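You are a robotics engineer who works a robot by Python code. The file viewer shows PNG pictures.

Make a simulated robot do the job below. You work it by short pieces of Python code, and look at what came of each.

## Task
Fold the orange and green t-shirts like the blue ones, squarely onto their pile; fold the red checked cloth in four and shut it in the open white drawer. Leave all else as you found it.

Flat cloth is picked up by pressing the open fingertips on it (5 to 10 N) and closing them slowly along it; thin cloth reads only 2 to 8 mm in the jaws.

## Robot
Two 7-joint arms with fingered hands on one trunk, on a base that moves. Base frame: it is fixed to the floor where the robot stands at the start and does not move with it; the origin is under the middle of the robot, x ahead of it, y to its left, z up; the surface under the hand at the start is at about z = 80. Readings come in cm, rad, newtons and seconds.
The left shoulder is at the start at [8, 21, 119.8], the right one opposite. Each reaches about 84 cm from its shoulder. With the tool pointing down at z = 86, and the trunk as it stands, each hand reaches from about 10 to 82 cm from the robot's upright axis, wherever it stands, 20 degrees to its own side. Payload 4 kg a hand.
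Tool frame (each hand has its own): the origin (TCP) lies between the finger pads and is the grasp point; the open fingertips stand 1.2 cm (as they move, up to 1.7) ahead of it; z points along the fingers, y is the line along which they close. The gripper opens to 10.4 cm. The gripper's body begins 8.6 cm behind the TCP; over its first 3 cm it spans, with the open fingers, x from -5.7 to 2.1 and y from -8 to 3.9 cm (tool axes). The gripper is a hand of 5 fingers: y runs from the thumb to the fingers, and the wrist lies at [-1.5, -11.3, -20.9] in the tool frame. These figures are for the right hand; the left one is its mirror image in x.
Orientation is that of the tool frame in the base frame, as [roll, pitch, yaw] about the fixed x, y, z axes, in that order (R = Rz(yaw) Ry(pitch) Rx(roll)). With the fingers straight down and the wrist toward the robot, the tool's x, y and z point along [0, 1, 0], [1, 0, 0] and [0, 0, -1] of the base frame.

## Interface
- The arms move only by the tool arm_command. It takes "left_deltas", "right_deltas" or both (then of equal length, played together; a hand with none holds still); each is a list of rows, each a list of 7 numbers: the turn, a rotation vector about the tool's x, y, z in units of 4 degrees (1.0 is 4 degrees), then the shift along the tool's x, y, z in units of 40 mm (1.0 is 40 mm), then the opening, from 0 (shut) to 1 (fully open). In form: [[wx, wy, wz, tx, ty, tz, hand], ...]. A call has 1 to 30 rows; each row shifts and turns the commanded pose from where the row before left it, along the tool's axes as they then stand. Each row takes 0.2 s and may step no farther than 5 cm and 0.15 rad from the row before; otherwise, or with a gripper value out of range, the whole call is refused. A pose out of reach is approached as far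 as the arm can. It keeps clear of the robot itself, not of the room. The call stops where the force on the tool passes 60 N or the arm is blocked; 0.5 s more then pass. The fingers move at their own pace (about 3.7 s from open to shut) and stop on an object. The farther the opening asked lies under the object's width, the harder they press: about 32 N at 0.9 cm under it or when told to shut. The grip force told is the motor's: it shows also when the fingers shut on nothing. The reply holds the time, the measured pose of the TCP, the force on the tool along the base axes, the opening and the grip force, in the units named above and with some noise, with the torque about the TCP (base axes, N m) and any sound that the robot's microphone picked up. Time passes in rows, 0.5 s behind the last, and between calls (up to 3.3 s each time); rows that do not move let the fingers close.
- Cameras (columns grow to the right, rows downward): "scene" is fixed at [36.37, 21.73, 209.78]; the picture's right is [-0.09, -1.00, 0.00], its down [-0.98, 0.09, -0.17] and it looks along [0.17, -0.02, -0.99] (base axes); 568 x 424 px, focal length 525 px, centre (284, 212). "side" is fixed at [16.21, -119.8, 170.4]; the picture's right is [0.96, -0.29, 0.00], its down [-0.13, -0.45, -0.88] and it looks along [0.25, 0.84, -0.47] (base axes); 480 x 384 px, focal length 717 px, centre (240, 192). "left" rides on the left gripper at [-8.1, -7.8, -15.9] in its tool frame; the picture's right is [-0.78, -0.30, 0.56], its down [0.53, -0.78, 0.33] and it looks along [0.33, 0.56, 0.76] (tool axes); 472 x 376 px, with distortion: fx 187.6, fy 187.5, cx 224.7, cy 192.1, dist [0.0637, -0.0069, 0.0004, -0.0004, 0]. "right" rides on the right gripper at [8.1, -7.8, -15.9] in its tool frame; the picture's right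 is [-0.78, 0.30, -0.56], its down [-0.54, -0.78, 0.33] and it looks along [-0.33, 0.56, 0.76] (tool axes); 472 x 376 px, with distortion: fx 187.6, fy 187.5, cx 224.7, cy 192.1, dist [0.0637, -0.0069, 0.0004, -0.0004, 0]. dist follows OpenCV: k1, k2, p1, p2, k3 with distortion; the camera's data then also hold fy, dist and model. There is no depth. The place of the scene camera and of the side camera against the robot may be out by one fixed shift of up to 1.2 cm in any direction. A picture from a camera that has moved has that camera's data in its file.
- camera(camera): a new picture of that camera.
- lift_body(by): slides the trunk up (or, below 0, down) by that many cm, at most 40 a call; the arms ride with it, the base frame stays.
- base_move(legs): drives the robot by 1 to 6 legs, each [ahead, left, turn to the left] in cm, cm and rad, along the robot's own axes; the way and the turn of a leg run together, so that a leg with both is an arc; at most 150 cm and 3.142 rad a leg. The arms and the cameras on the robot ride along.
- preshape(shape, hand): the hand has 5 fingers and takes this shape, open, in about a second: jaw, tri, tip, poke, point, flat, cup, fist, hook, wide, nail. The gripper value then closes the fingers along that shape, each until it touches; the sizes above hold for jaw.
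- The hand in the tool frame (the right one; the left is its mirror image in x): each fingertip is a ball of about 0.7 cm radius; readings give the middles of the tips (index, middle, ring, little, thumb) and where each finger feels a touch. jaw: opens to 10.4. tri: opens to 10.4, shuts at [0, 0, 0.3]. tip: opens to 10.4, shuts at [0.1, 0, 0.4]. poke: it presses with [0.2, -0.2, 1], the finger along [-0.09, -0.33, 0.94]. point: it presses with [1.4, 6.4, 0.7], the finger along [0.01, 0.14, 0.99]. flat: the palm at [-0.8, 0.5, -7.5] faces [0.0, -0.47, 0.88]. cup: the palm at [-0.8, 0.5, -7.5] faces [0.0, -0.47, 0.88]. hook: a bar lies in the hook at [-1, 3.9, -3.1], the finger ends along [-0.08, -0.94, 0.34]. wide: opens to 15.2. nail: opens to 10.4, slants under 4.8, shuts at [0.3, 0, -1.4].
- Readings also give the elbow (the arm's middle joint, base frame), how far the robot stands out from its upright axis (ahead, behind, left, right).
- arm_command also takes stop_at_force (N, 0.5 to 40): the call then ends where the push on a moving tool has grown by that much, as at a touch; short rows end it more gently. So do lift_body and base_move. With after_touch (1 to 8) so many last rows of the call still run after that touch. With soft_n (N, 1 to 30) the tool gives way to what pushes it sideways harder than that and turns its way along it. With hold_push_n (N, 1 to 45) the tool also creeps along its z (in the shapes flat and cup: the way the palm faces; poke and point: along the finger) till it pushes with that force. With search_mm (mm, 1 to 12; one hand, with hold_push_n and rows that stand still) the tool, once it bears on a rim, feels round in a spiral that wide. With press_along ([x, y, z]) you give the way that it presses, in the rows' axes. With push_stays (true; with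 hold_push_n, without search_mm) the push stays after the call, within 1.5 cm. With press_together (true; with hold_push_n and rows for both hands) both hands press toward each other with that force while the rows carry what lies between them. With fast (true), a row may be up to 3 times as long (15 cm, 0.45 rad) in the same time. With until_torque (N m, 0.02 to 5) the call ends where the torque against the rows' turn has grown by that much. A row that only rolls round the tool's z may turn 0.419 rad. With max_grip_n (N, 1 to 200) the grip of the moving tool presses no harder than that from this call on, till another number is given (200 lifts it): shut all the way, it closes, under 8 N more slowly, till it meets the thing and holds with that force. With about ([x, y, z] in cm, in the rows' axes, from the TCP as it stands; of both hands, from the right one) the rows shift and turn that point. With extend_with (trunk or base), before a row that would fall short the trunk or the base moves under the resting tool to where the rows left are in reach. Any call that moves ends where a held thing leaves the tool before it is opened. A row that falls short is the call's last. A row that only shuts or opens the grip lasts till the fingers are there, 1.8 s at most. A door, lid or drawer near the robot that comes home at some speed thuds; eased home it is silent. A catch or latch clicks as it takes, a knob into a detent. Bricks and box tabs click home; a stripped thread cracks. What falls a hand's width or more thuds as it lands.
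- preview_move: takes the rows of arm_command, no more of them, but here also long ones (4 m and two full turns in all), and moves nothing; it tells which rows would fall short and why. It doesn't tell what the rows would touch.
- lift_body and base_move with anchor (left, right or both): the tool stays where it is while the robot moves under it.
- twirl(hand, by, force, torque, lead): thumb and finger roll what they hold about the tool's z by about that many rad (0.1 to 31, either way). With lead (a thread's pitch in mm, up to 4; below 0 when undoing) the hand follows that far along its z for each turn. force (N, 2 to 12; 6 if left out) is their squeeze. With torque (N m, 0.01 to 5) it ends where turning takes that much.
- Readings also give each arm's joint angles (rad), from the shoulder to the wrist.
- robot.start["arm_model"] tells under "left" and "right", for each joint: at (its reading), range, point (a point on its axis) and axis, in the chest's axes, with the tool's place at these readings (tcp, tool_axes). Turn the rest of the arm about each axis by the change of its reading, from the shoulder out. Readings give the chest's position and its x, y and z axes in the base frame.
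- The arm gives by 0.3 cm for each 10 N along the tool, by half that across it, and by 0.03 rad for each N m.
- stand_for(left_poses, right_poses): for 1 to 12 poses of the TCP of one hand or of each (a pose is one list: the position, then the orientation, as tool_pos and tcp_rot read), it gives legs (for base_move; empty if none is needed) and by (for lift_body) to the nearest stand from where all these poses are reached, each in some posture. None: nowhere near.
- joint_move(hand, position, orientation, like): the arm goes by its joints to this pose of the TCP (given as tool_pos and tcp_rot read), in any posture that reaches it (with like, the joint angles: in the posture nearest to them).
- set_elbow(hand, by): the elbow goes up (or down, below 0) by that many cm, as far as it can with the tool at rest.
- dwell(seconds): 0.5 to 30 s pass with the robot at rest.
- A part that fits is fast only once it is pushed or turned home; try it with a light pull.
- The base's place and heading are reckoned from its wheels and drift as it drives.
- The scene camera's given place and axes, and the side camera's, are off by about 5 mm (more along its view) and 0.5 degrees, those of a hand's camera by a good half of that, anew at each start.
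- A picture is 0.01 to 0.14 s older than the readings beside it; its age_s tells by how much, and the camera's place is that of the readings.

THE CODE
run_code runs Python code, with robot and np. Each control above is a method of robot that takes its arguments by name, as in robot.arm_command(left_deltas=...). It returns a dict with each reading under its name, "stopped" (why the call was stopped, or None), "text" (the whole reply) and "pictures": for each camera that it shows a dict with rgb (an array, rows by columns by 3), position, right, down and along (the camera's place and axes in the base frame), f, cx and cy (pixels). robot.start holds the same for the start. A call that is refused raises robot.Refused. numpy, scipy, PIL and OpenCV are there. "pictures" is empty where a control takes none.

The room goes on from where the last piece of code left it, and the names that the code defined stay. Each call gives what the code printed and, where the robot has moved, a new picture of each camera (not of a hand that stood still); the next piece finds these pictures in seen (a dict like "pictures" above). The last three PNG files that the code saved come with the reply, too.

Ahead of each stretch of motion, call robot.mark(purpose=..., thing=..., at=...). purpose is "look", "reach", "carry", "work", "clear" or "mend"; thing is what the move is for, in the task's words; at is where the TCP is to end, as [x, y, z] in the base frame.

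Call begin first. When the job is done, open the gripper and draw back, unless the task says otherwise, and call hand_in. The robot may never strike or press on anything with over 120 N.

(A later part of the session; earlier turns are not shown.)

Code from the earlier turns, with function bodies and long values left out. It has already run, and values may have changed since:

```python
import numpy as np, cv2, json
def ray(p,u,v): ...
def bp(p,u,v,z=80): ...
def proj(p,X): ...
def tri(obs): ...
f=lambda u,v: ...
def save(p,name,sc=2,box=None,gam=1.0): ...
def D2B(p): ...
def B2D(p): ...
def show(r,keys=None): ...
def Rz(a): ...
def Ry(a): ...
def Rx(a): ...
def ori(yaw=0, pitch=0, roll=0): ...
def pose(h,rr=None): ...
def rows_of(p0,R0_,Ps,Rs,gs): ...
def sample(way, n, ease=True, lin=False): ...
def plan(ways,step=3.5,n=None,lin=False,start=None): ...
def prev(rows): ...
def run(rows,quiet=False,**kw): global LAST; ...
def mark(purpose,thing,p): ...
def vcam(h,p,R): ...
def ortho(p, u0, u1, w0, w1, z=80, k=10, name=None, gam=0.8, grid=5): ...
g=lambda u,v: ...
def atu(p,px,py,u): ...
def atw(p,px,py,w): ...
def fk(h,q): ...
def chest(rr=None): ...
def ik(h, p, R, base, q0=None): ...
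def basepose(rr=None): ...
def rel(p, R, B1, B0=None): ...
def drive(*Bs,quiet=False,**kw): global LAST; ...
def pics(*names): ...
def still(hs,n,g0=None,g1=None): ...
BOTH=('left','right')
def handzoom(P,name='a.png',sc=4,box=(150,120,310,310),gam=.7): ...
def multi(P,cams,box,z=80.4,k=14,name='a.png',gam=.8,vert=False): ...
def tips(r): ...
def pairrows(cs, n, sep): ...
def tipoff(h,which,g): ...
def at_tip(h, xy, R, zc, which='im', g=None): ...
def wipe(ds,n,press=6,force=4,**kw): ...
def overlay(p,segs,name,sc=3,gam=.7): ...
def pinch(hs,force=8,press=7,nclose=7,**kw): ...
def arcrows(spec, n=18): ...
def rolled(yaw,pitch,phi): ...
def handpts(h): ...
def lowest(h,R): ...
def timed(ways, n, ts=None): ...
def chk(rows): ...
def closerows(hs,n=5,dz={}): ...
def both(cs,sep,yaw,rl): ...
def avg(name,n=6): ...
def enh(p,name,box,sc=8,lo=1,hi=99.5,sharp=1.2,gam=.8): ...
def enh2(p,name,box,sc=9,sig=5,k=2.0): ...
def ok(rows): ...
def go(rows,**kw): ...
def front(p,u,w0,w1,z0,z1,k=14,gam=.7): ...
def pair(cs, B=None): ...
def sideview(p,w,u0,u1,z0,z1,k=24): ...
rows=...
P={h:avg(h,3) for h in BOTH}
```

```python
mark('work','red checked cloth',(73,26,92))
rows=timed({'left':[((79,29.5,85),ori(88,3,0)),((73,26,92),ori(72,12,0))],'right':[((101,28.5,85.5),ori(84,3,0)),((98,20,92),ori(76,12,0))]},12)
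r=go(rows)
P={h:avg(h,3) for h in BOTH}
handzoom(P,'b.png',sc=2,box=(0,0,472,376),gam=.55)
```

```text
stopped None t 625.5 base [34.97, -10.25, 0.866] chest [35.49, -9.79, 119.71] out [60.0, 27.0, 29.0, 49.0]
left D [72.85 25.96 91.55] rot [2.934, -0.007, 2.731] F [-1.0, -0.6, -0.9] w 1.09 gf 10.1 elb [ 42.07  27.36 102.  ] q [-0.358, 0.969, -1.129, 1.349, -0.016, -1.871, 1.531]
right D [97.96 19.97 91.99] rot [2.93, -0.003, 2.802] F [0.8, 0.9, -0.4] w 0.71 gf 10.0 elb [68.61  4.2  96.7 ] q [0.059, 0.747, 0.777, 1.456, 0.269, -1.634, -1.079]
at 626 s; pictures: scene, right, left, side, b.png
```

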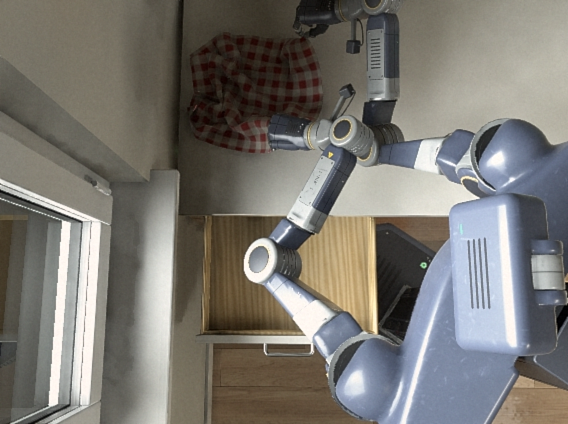

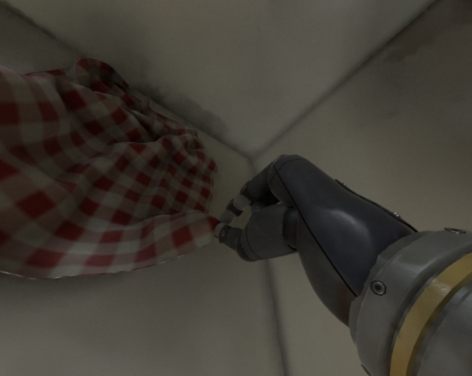

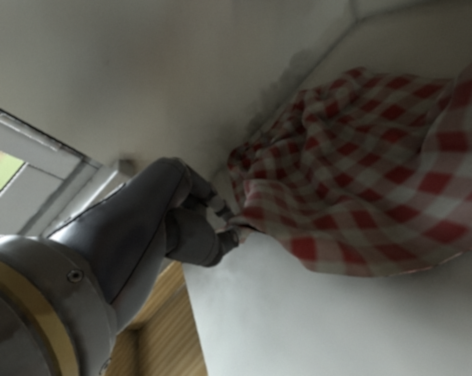

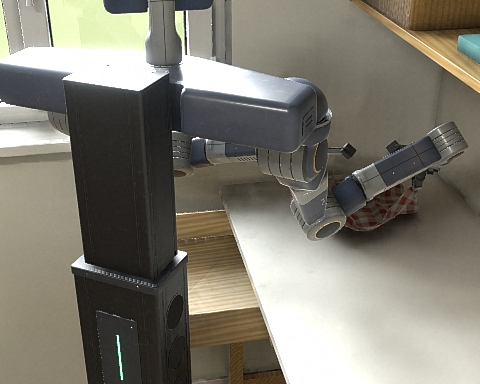

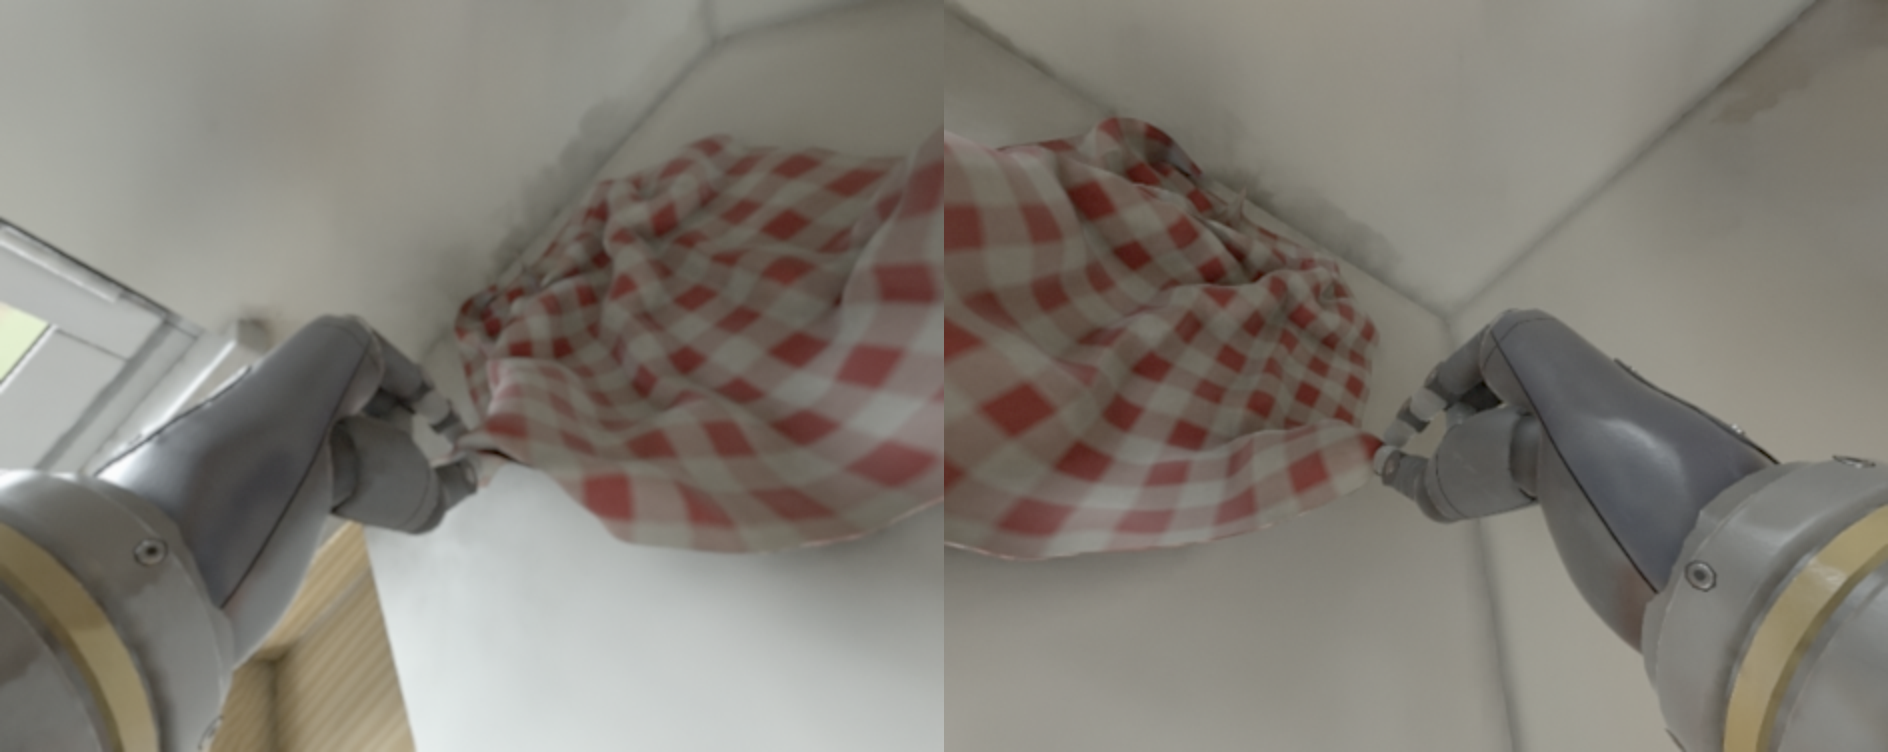

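```python
S=avg('scene',10);save(S,'a.png',8,(180,20,335,165),.55)
handzoom(P,'b.png',sc=2,box=(0,0,472,376),gam=.55)
P['scene']=S
multi(P,['left','right','scene'],(68,106,12,52),z=84,k=15,name='c.png',gam=.55)
```

```text
at 627 s; pictures: a.png, b.png, c.png
```

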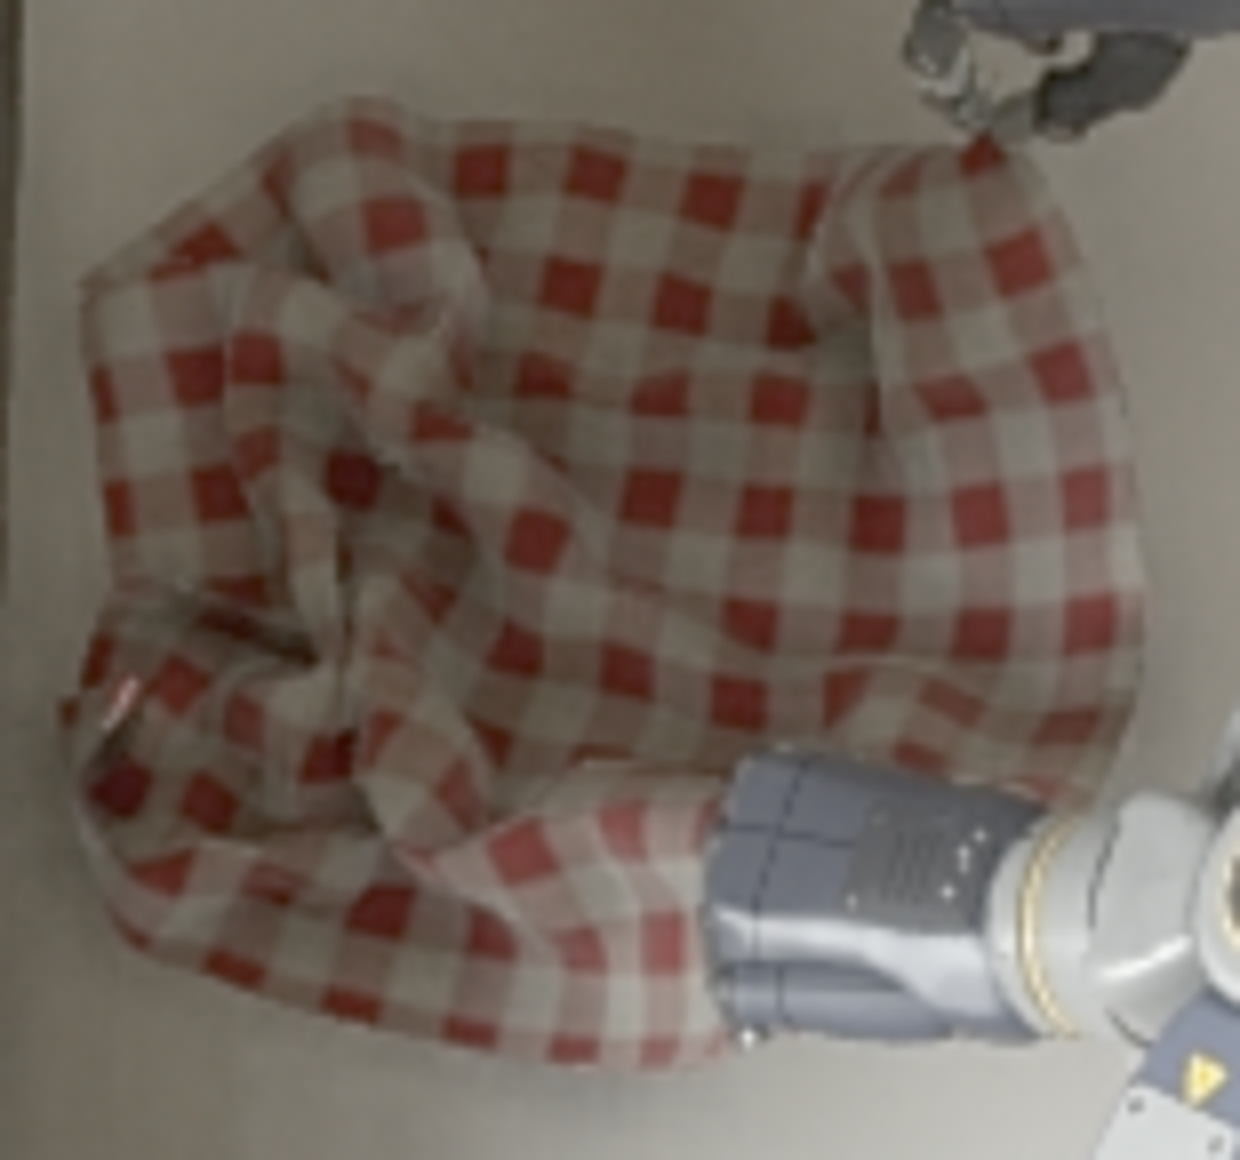

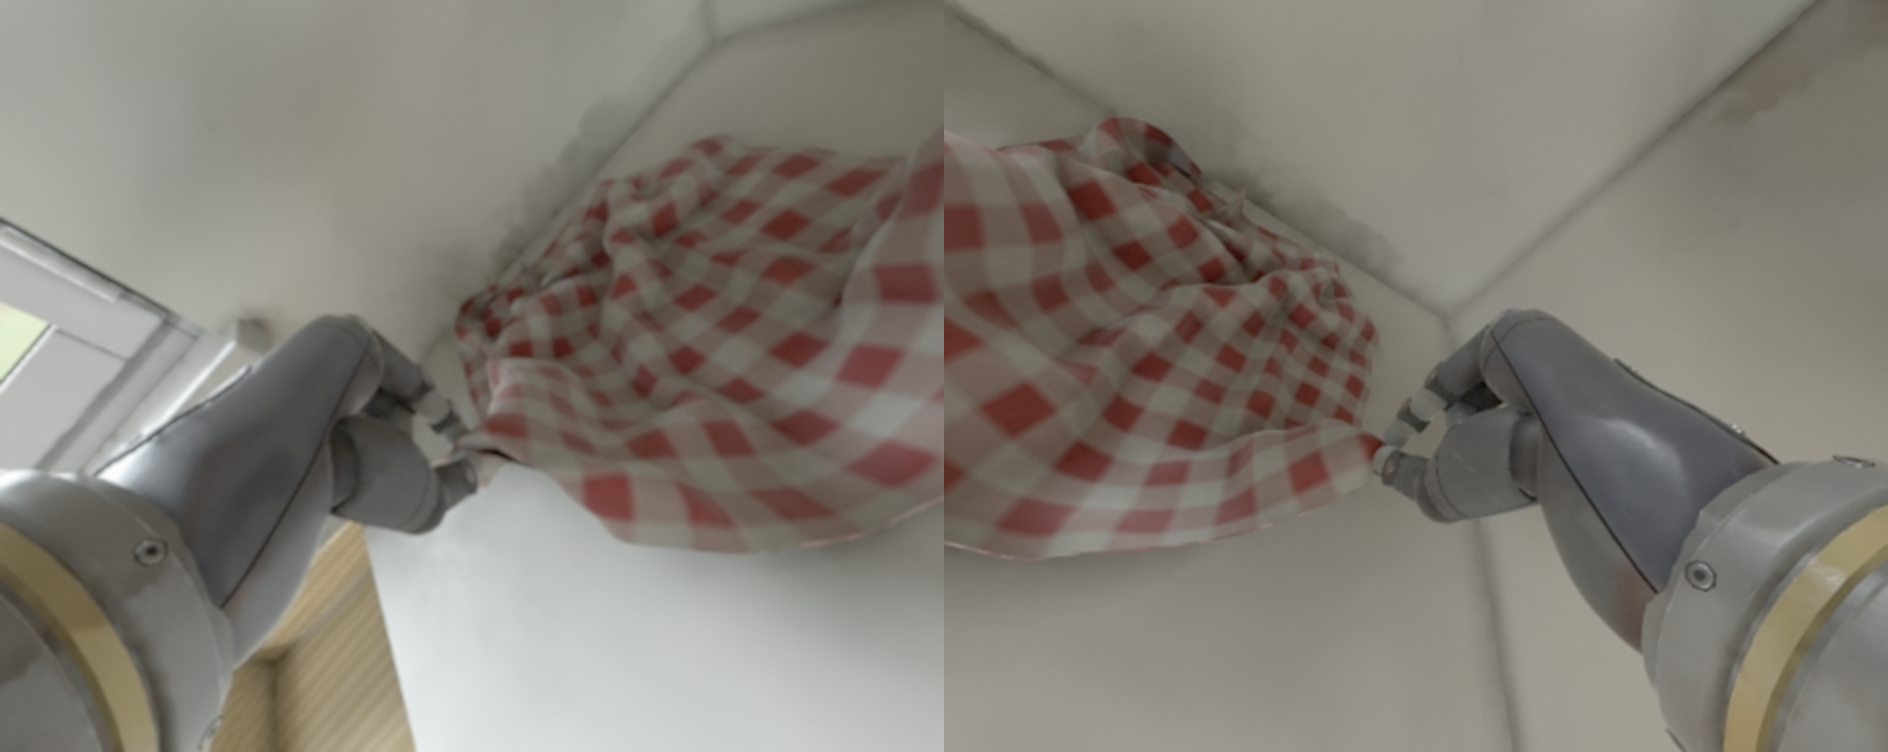

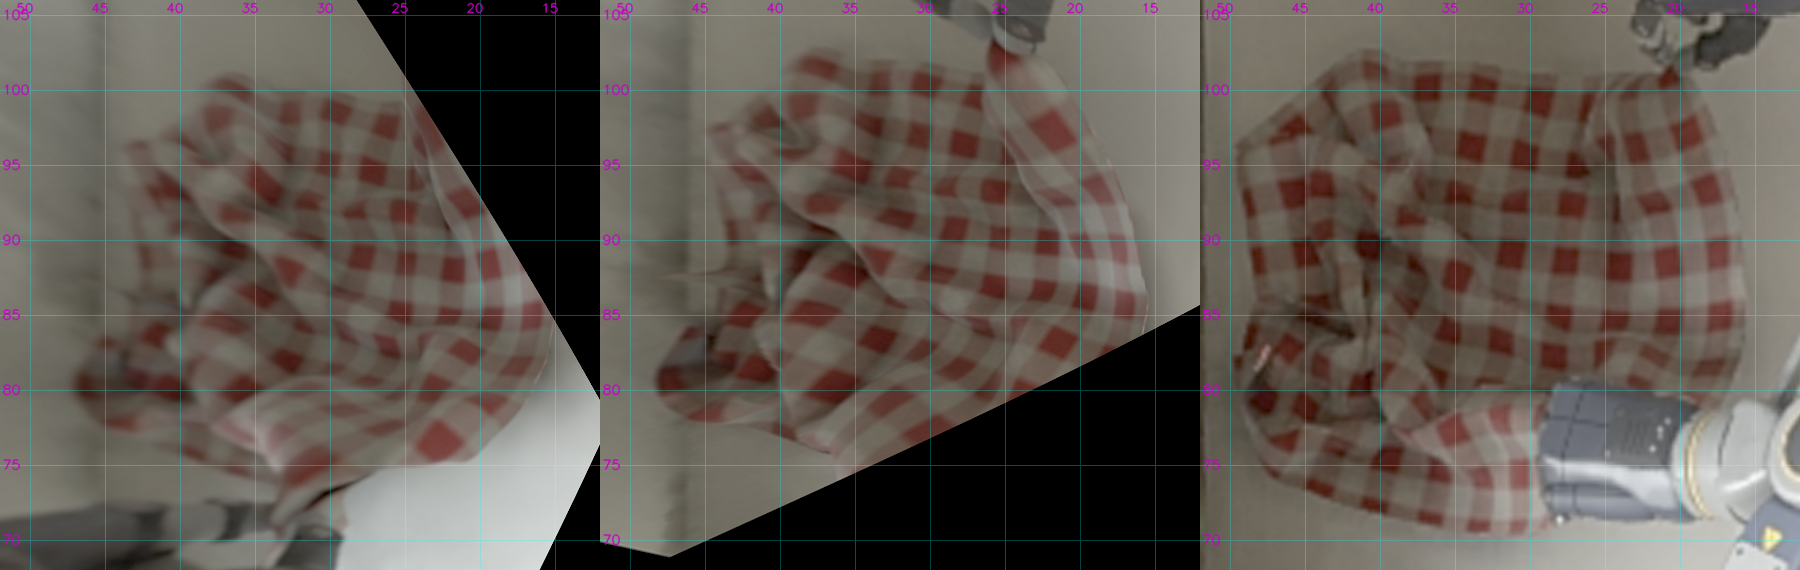

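```python
B0=basepose()
def absp(x,y,z,B=None):
    B=basepose() if B is None else B
    return Rz(B[2])@np.array([x,y,z])+[B[0],B[1],0]
pl,pr=absp(52,0,100),absp(53,-31,100);print(pl,pr)
mark('work','red checked cloth',(70,-8,100))
r=go(timed({'left':[(pl,ori(B0[2],20,0))],'right':[(pr,ori(B0[2]+3,20,0))]},10))
drive((18,-8,0))
P={h:avg(h,3) for h in BOTH}
handzoom(P,'b.png',sc=2,box=(0,0,472,376),gam=.7)
```

```text
[ 65.53  35.81 100.  ] [ 91.53  18.9  100.  ]
stopped None t 629.2 base [34.97, -10.25, 0.866] chest [35.4, -9.74, 119.77] out [55.0, 27.0, 35.0, 38.0]
left D [ 65.43  35.81 100.05] rot [2.792, 0.007, 2.445] F [-0.1, -0.3, -1.1] w 0.69 gf 9.6 elb [ 30.68  35.1  102.  ] q [0.215, 0.96, -1.23, 1.873, 0.037, -1.693, 1.126]
right D [91.48 18.98 99.97] rot [2.796, 0.003, 2.484] F [0.0, 0.8, -2.6] w 0.7 gf 9.8 elb [62.03  3.66 94.4 ] q [-0.244, 0.609, 0.84, 1.981, 0.155, -1.6, -0.665]
stopped None t 632.6 base [17.48, -9.62, -0.082] chest [17.72, -9.74, 119.77] out [55.0, 27.0, 35.0, 38.0]
left D [ 69.86  -7.38 100.05] rot [2.794, 0.007, 1.485] F [-1.5, -0.1, -1.6] w 0.69 gf 10.0 elb [ 49.05  20.6  102.  ] q [0.218, 0.96, -1.23, 1.873, 0.042, -1.686, 1.119]
right D [ 71.3  -38.29 100.  ] rot [2.796, 0.003, 1.535] F [-0.3, 1.0, -1.2] w 0.69 gf 10.1 elb [ 41.83 -23.3   94.4 ] q [-0.244, 0.611, 0.84, 1.981, 0.157, -1.602, -0.667]
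base D [18.32 -7.9   0.8 ]
at 633 s; pictures: scene, right, left, side, b.png
```

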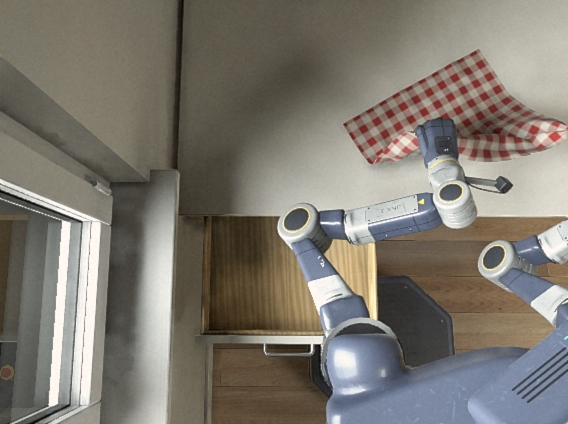

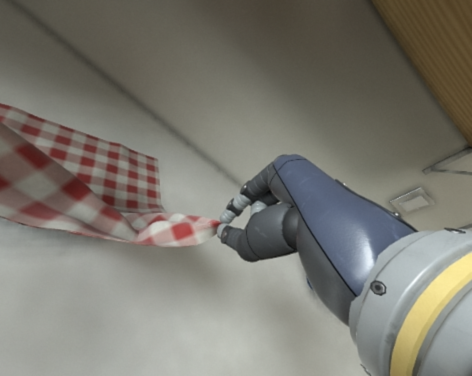

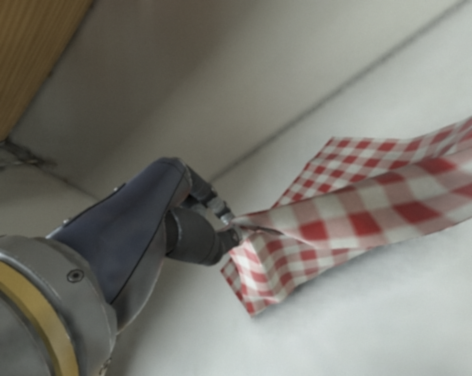

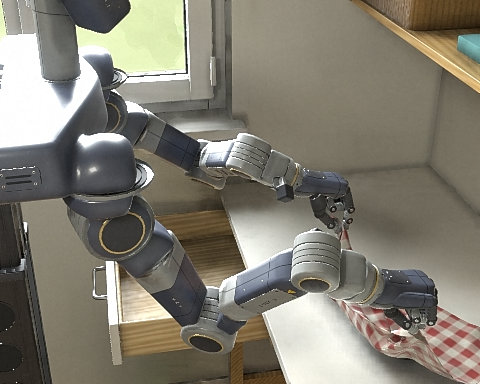

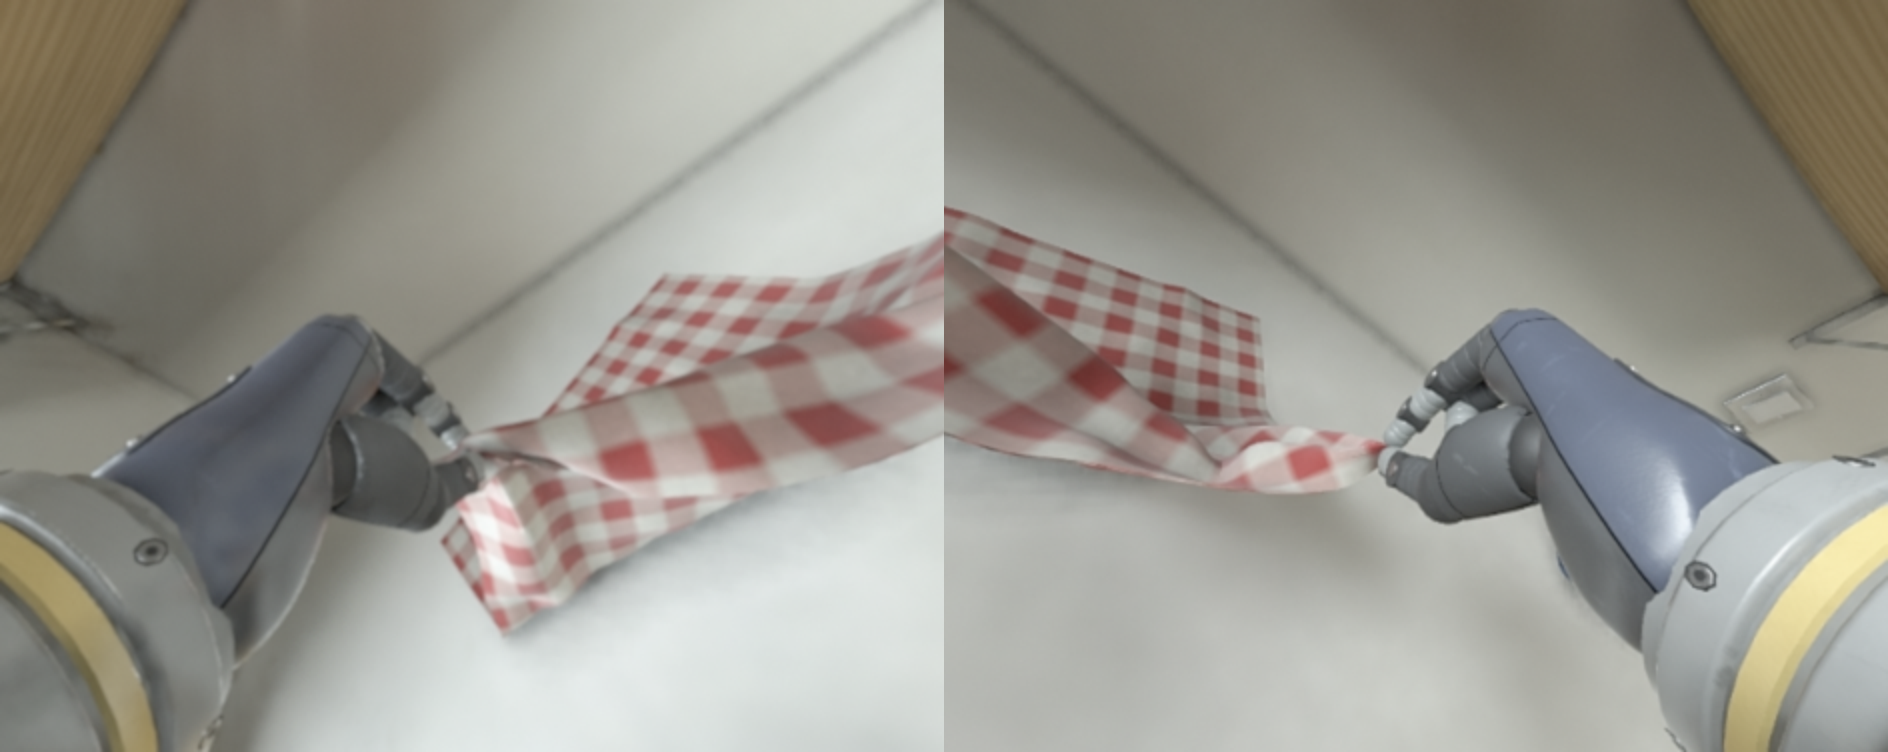

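```python
S=avg('scene',6);ortho(S,52,108,-50,18,z=80.2,k=16,name='a.png',gam=.7);
```

```text
at 633 s; pictures: a.png
```

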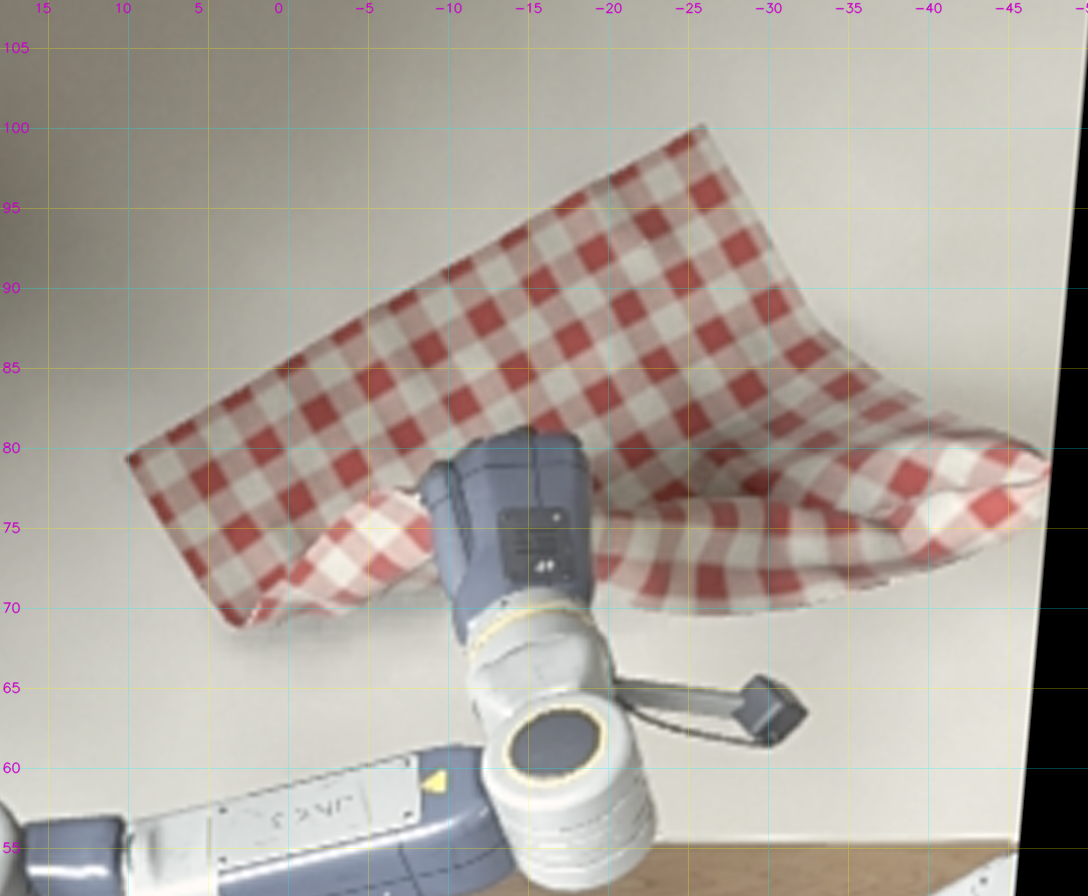

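```python
mark('work','red checked cloth',(52,-5.5,117))
r=go(timed({'left':[((68,-6.5,109),ori(-3,26,0)),((64,-5.6,117),ori(-5,30,0))],'right':[((68.5,-40.5,109),ori(4,26,0)),((64,-41.8,117),ori(5,30,0))]},12))
drive((6.5,-8,0))
P={h:avg(h,3) for h in BOTH}
handzoom(P,'b.png',sc=2,box=(0,0,472,376),gam=.7)
```

```text
stopped None t 636.2 base [17.48, -9.61, -0.082] chest [17.75, -9.79, 119.84] out [48.0, 27.0, 35.0, 42.0]
left D [ 64.05  -5.63 116.93] rot [2.621, -0.003, 1.386] F [-0.6, -0.6, -2.1] w 0.69 gf 10.6 elb [ 54.3  20.3 112.8] q [0.176, 1.372, -0.984, 2.136, 0.354, -2.011, 1.07]
right D [ 64.05 -41.87 116.96] rot [2.623, 0.0, 1.56] F [-1.2, 1.5, -1.1] w 0.69 gf 10.4 elb [ 46.26 -40.15 100.1 ] q [0.557, 0.916, 0.227, 2.135, 0.665, -2.016, -0.225]
stopped None t 638.1 base [5.19, -8.47, -0.095] chest [5.82, -8.77, 119.85] out [48.0, 27.0, 35.0, 42.0]
left D [ 52.15  -6.43 116.94] rot [2.621, -0.003, 1.37] F [-0.8, -0.4, -1.7] w 0.69 gf 9.8 elb [ 42.81  19.69 112.8 ] q [0.176, 1.37, -0.983, 2.136, 0.353, -2.009, 1.068]
right D [ 51.57 -42.61 116.97] rot [2.62, 0.0, 1.545] F [-0.5, 1.1, -0.2] w 0.69 gf 10.0 elb [ 33.84 -40.54 100.  ] q [0.555, 0.915, 0.23, 2.138, 0.665, -2.014, -0.225]
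base D [ 5.98 -7.93  0.06]
at 639 s; pictures: scene, right, left, side, b.png
```

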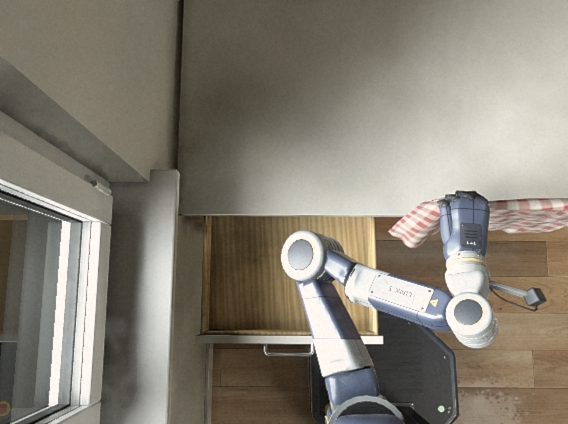

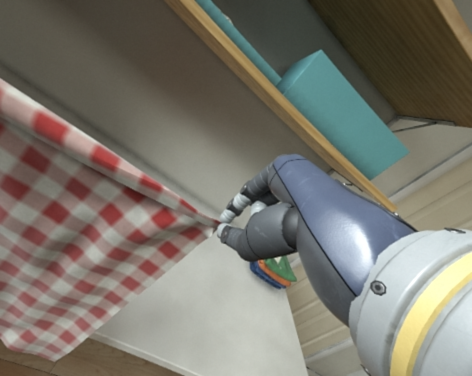

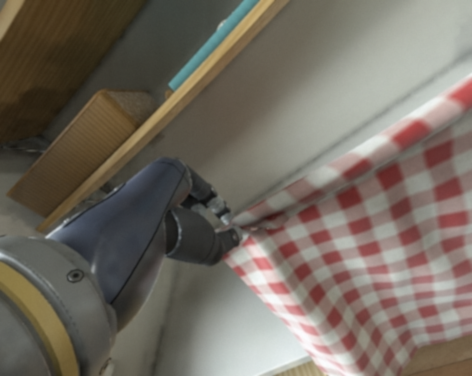

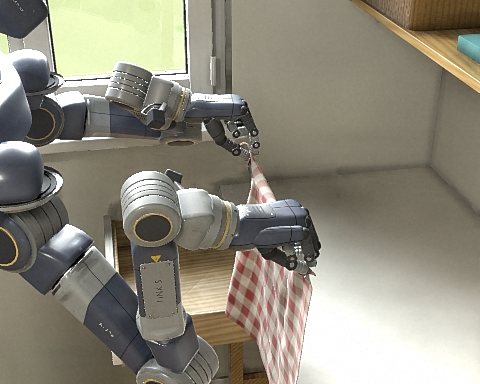

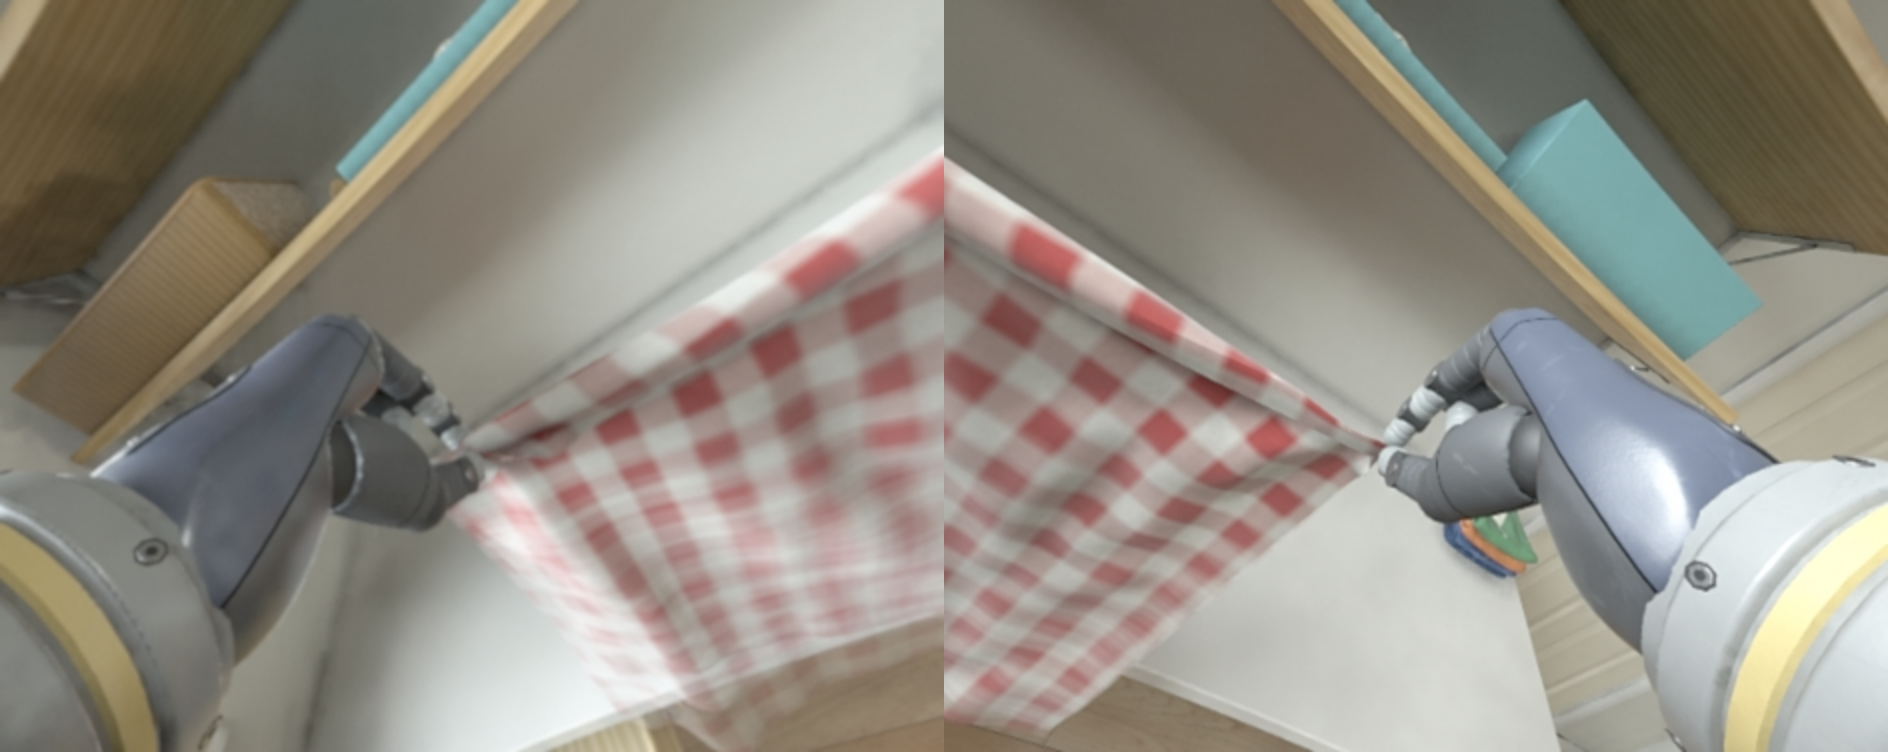

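```python
mark('work','red checked cloth',(51,-5.5,92))
r=go(timed({'left':[((50,-5.8,104),ori(-5,22,0)),((51,-5.5,92),ori(-5,12,0))],'right':[((50,-42.6,104),ori(5,22,0)),((51,-42.7,92),ori(5,12,0))]},16))
P={h:avg(h,2) for h in BOTH}
handzoom(P,'b.png',sc=2,box=(0,0,472,376),gam=.7)
save(pics('side')['side'],'a.png',4,(180,200,380,384))
```

```text
stopped stopped in row 14 (right hand): the held thing left the tool; the commanded pose is now the measured one t 642.1 base [5.2, -8.46, -0.095] chest [5.8, -8.71, 119.8] out [48.0, 27.0, 40.0, 42.0]
left D [50.53 -5.57 94.66] rot [2.89, -0.002, 1.388] F [-1.1, -0.2, -0.9] w 0.69 gf 9.9 elb [ 34.43  25.32 101.2 ] q [0.468, 0.906, -1.543, 2.098, 0.091, -1.674, 1.222]
right D [ 50.54 -42.63  94.68] rot [2.894, 0.003, 1.563] F [0.2, 0.8, 0.2] w 0.0 gf 4.1 elb [ 18.42 -32.69  90.2 ] q [0.716, 0.246, -0.03, 2.08, 0.581, -1.588, -0.532]
at 643 s; pictures: scene, right, left, side, b.png, a.png
```

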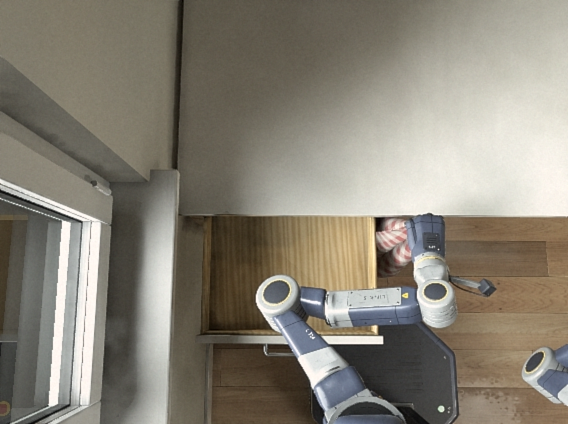

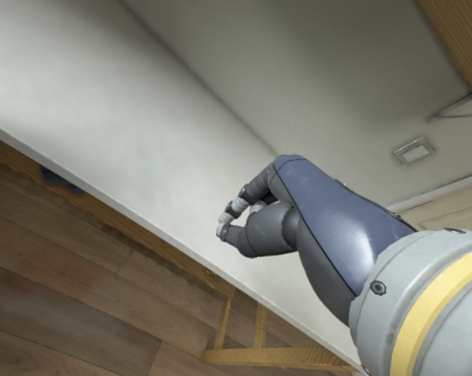

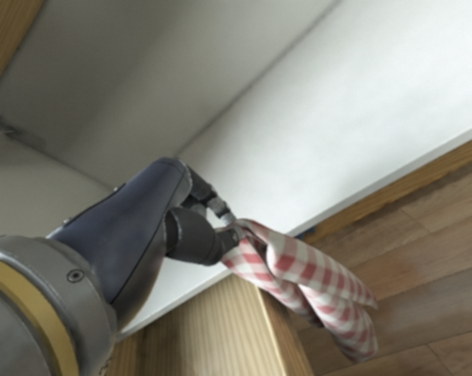

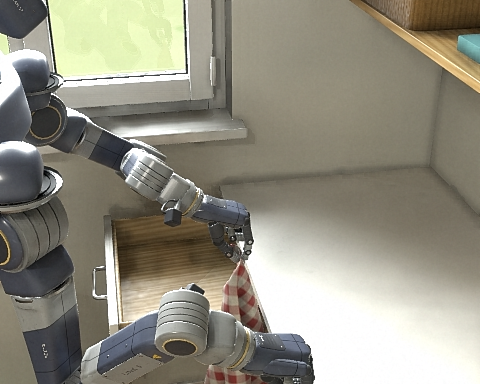

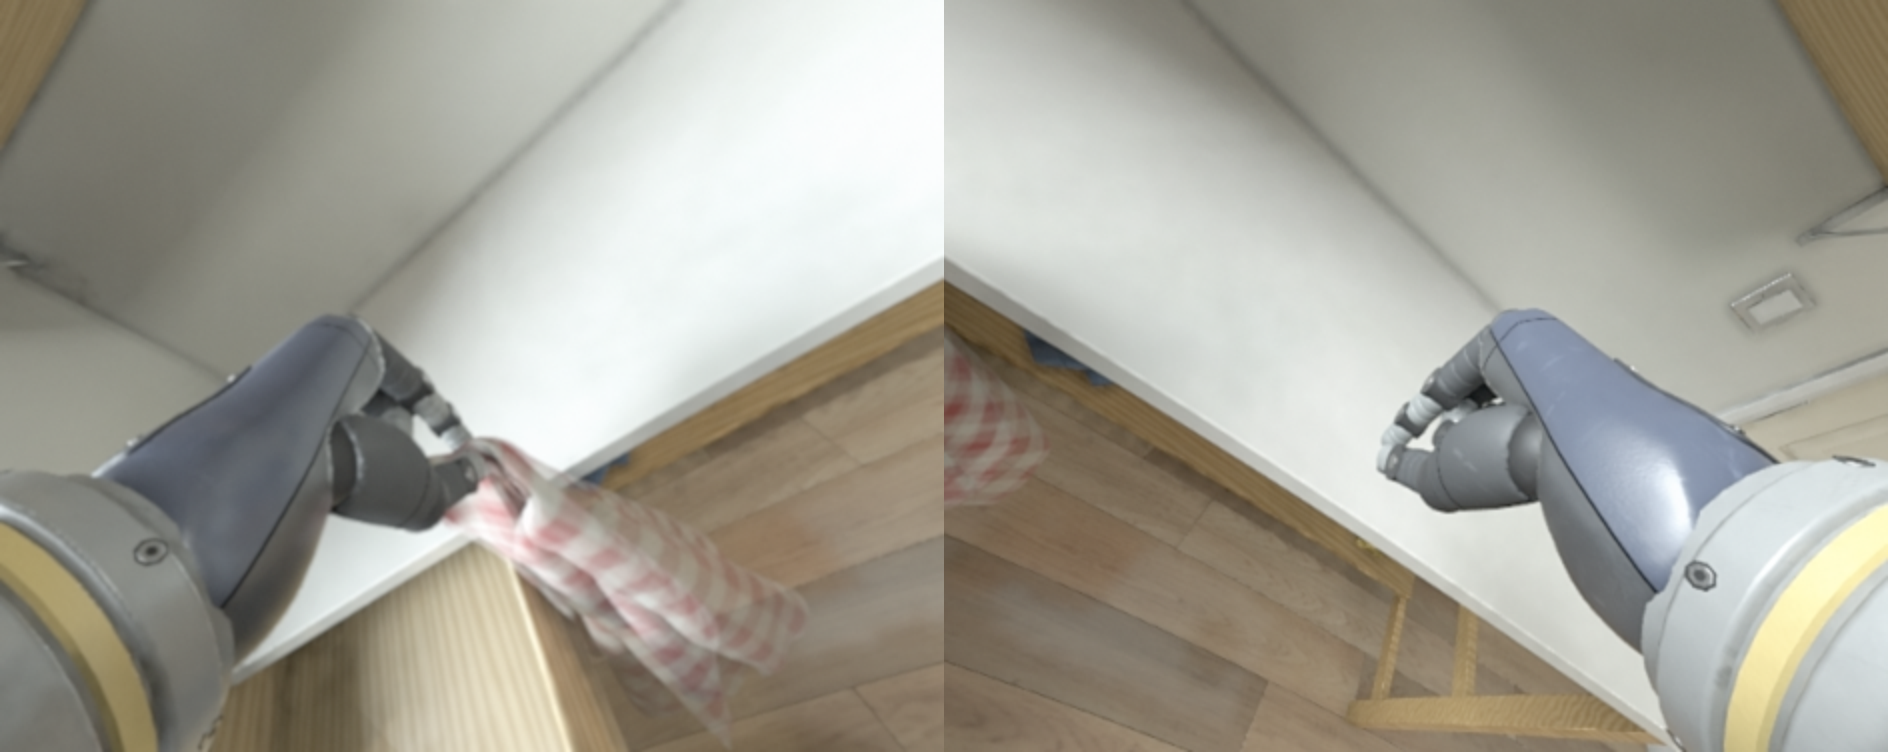

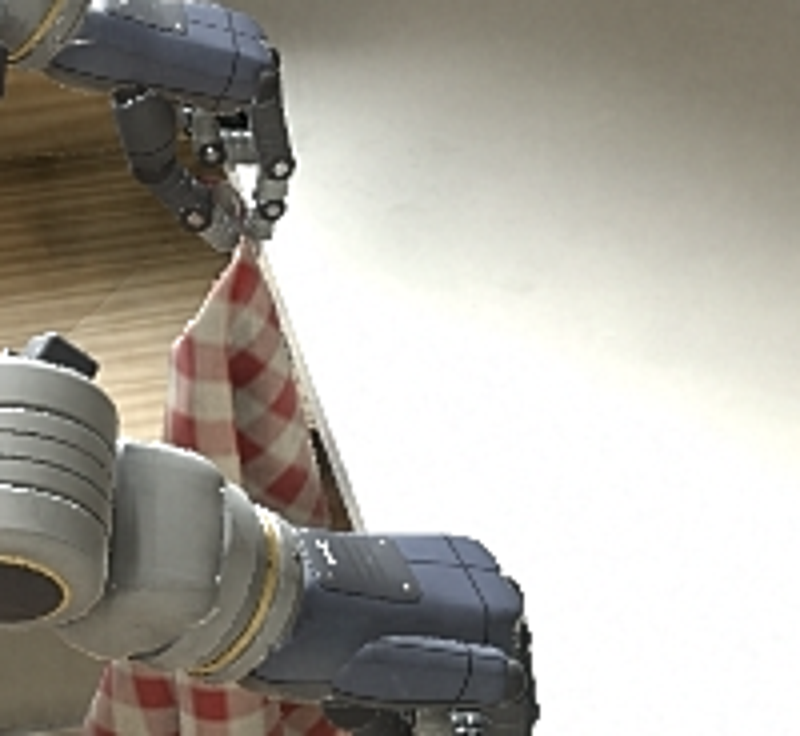

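```python
mark('mend','red checked cloth',(92,-10,106))
r=go(timed({'left':[((52,-7,102),ori(-5,16,0)),((59,-9,108),ori(-5,20,0)),((74,-10,107),ori(-5,20,0))],
            'right':[((52,-42,95),ori(5,12,0),.1),((54,-41,95),ori(5,10,0),.25),((56,-40,95),ori(5,8,0),.36)]},24))
if not r['stopped']:
    drive((23,-9,0))
P={h:avg(h,2) for h in BOTH}
handzoom(P,'b.png',sc=2,box=(0,0,472,376),gam=.7)
```

```text
stopped None t 648.8 base [5.2, -8.46, -0.095] chest [5.89, -8.76, 119.8] out [70.0, 27.0, 33.0, 39.0]
left D [ 74.01  -9.98 107.06] rot [2.791, 0.002, 1.39] F [-1.4, 0.8, -2.4] w 0.68 gf 10.4 elb [ 42.82  17.48 111.2 ] q [0.096, 1.312, -1.066, 1.255, 0.37, -1.292, 0.885]
right D [ 56.04 -39.97  95.03] rot [2.998, -0.004, 1.563] F [-0.6, 1.0, -0.7] w 3.82 gf 0.0 elb [ 23.27 -35.13  91.7 ] q [0.571, 0.431, -0.129, 1.925, 0.419, -1.618, -0.339]
stopped None t 651.1 base [22.69, -11.04, -0.095] chest [22.8, -11.45, 119.8] out [70.0, 27.0, 33.0, 39.0]
left D [ 91.07 -11.02 107.05] rot [2.789, 0.002, 1.39] F [-0.3, -0.3, -0.6] w 0.68 gf 9.5 elb [ 59.9   16.42 111.2 ] q [0.098, 1.312, -1.066, 1.257, 0.368, -1.292, 0.887]
right D [ 73.12 -41.01  95.05] rot [2.997, -0.003, 1.564] F [0.0, 1.2, -0.1] w 3.69 gf 0.2 elb [ 40.35 -36.1   91.7 ] q [0.571, 0.431, -0.129, 1.925, 0.419, -1.618, -0.339]
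base D [23.64 -8.81  0.06]
at 651 s; pictures: scene, right, left, side, b.png
```

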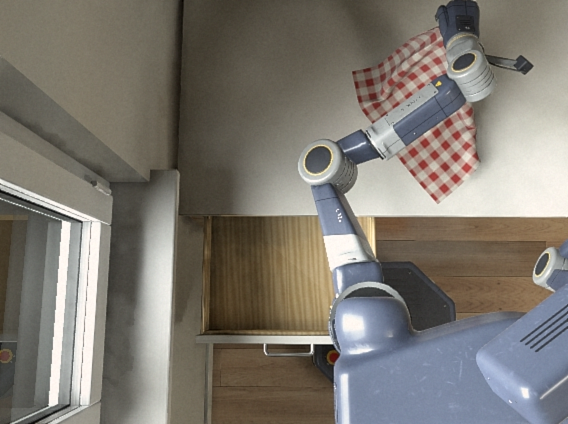

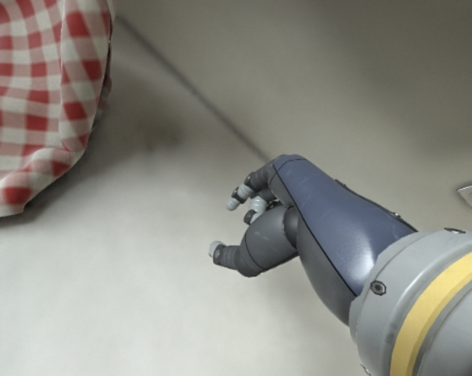

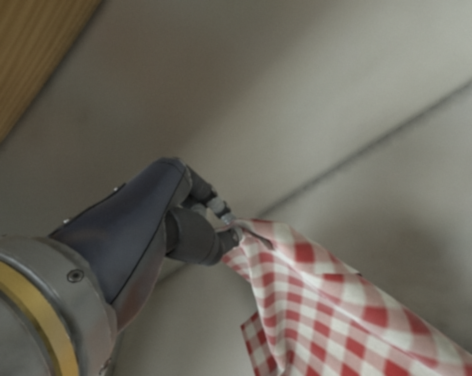

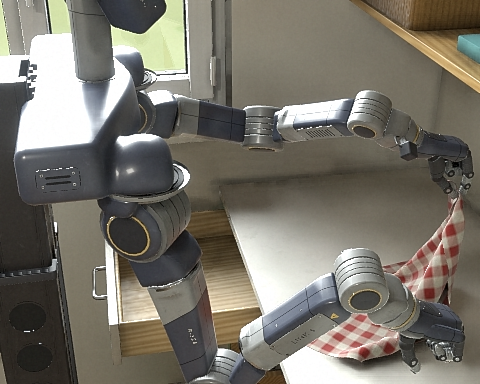

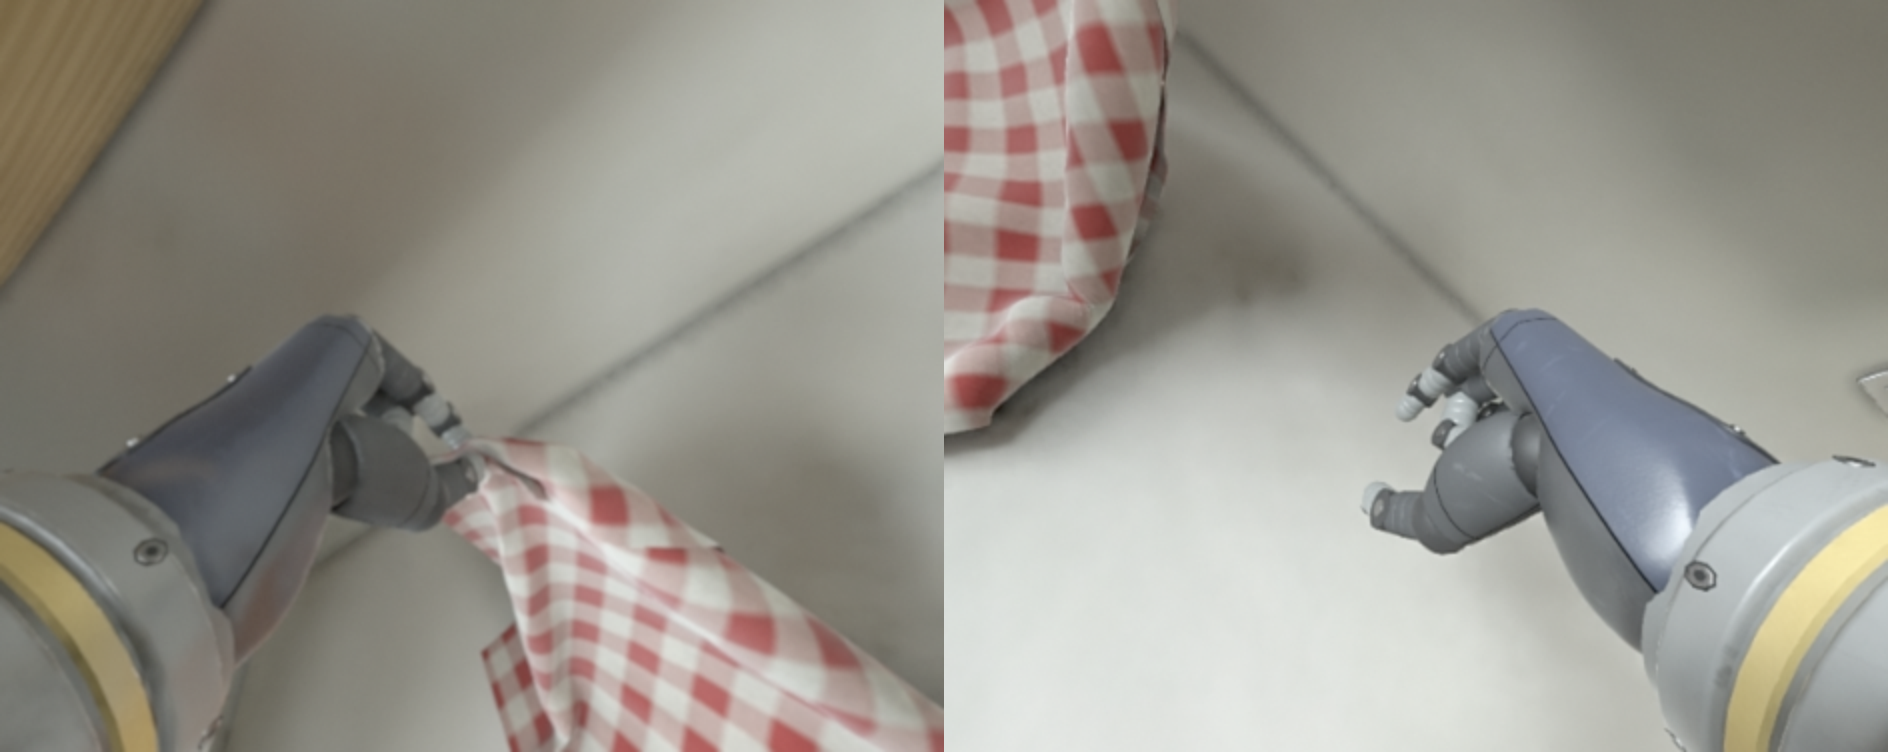

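```python
S=avg('scene',6);Sd=avg('side',6);P={h:avg(h,4) for h in BOTH}
ortho(S,52,108,-35,18,z=80.2,k=18,name='a.png',gam=.7);
save(Sd,'b.png',6,(290,180,480,384),.7)
save(P['right'],'c.png',4,(0,0,200,260),.7)
```

```text
at 651 s; pictures: a.png, b.png, c.png
```

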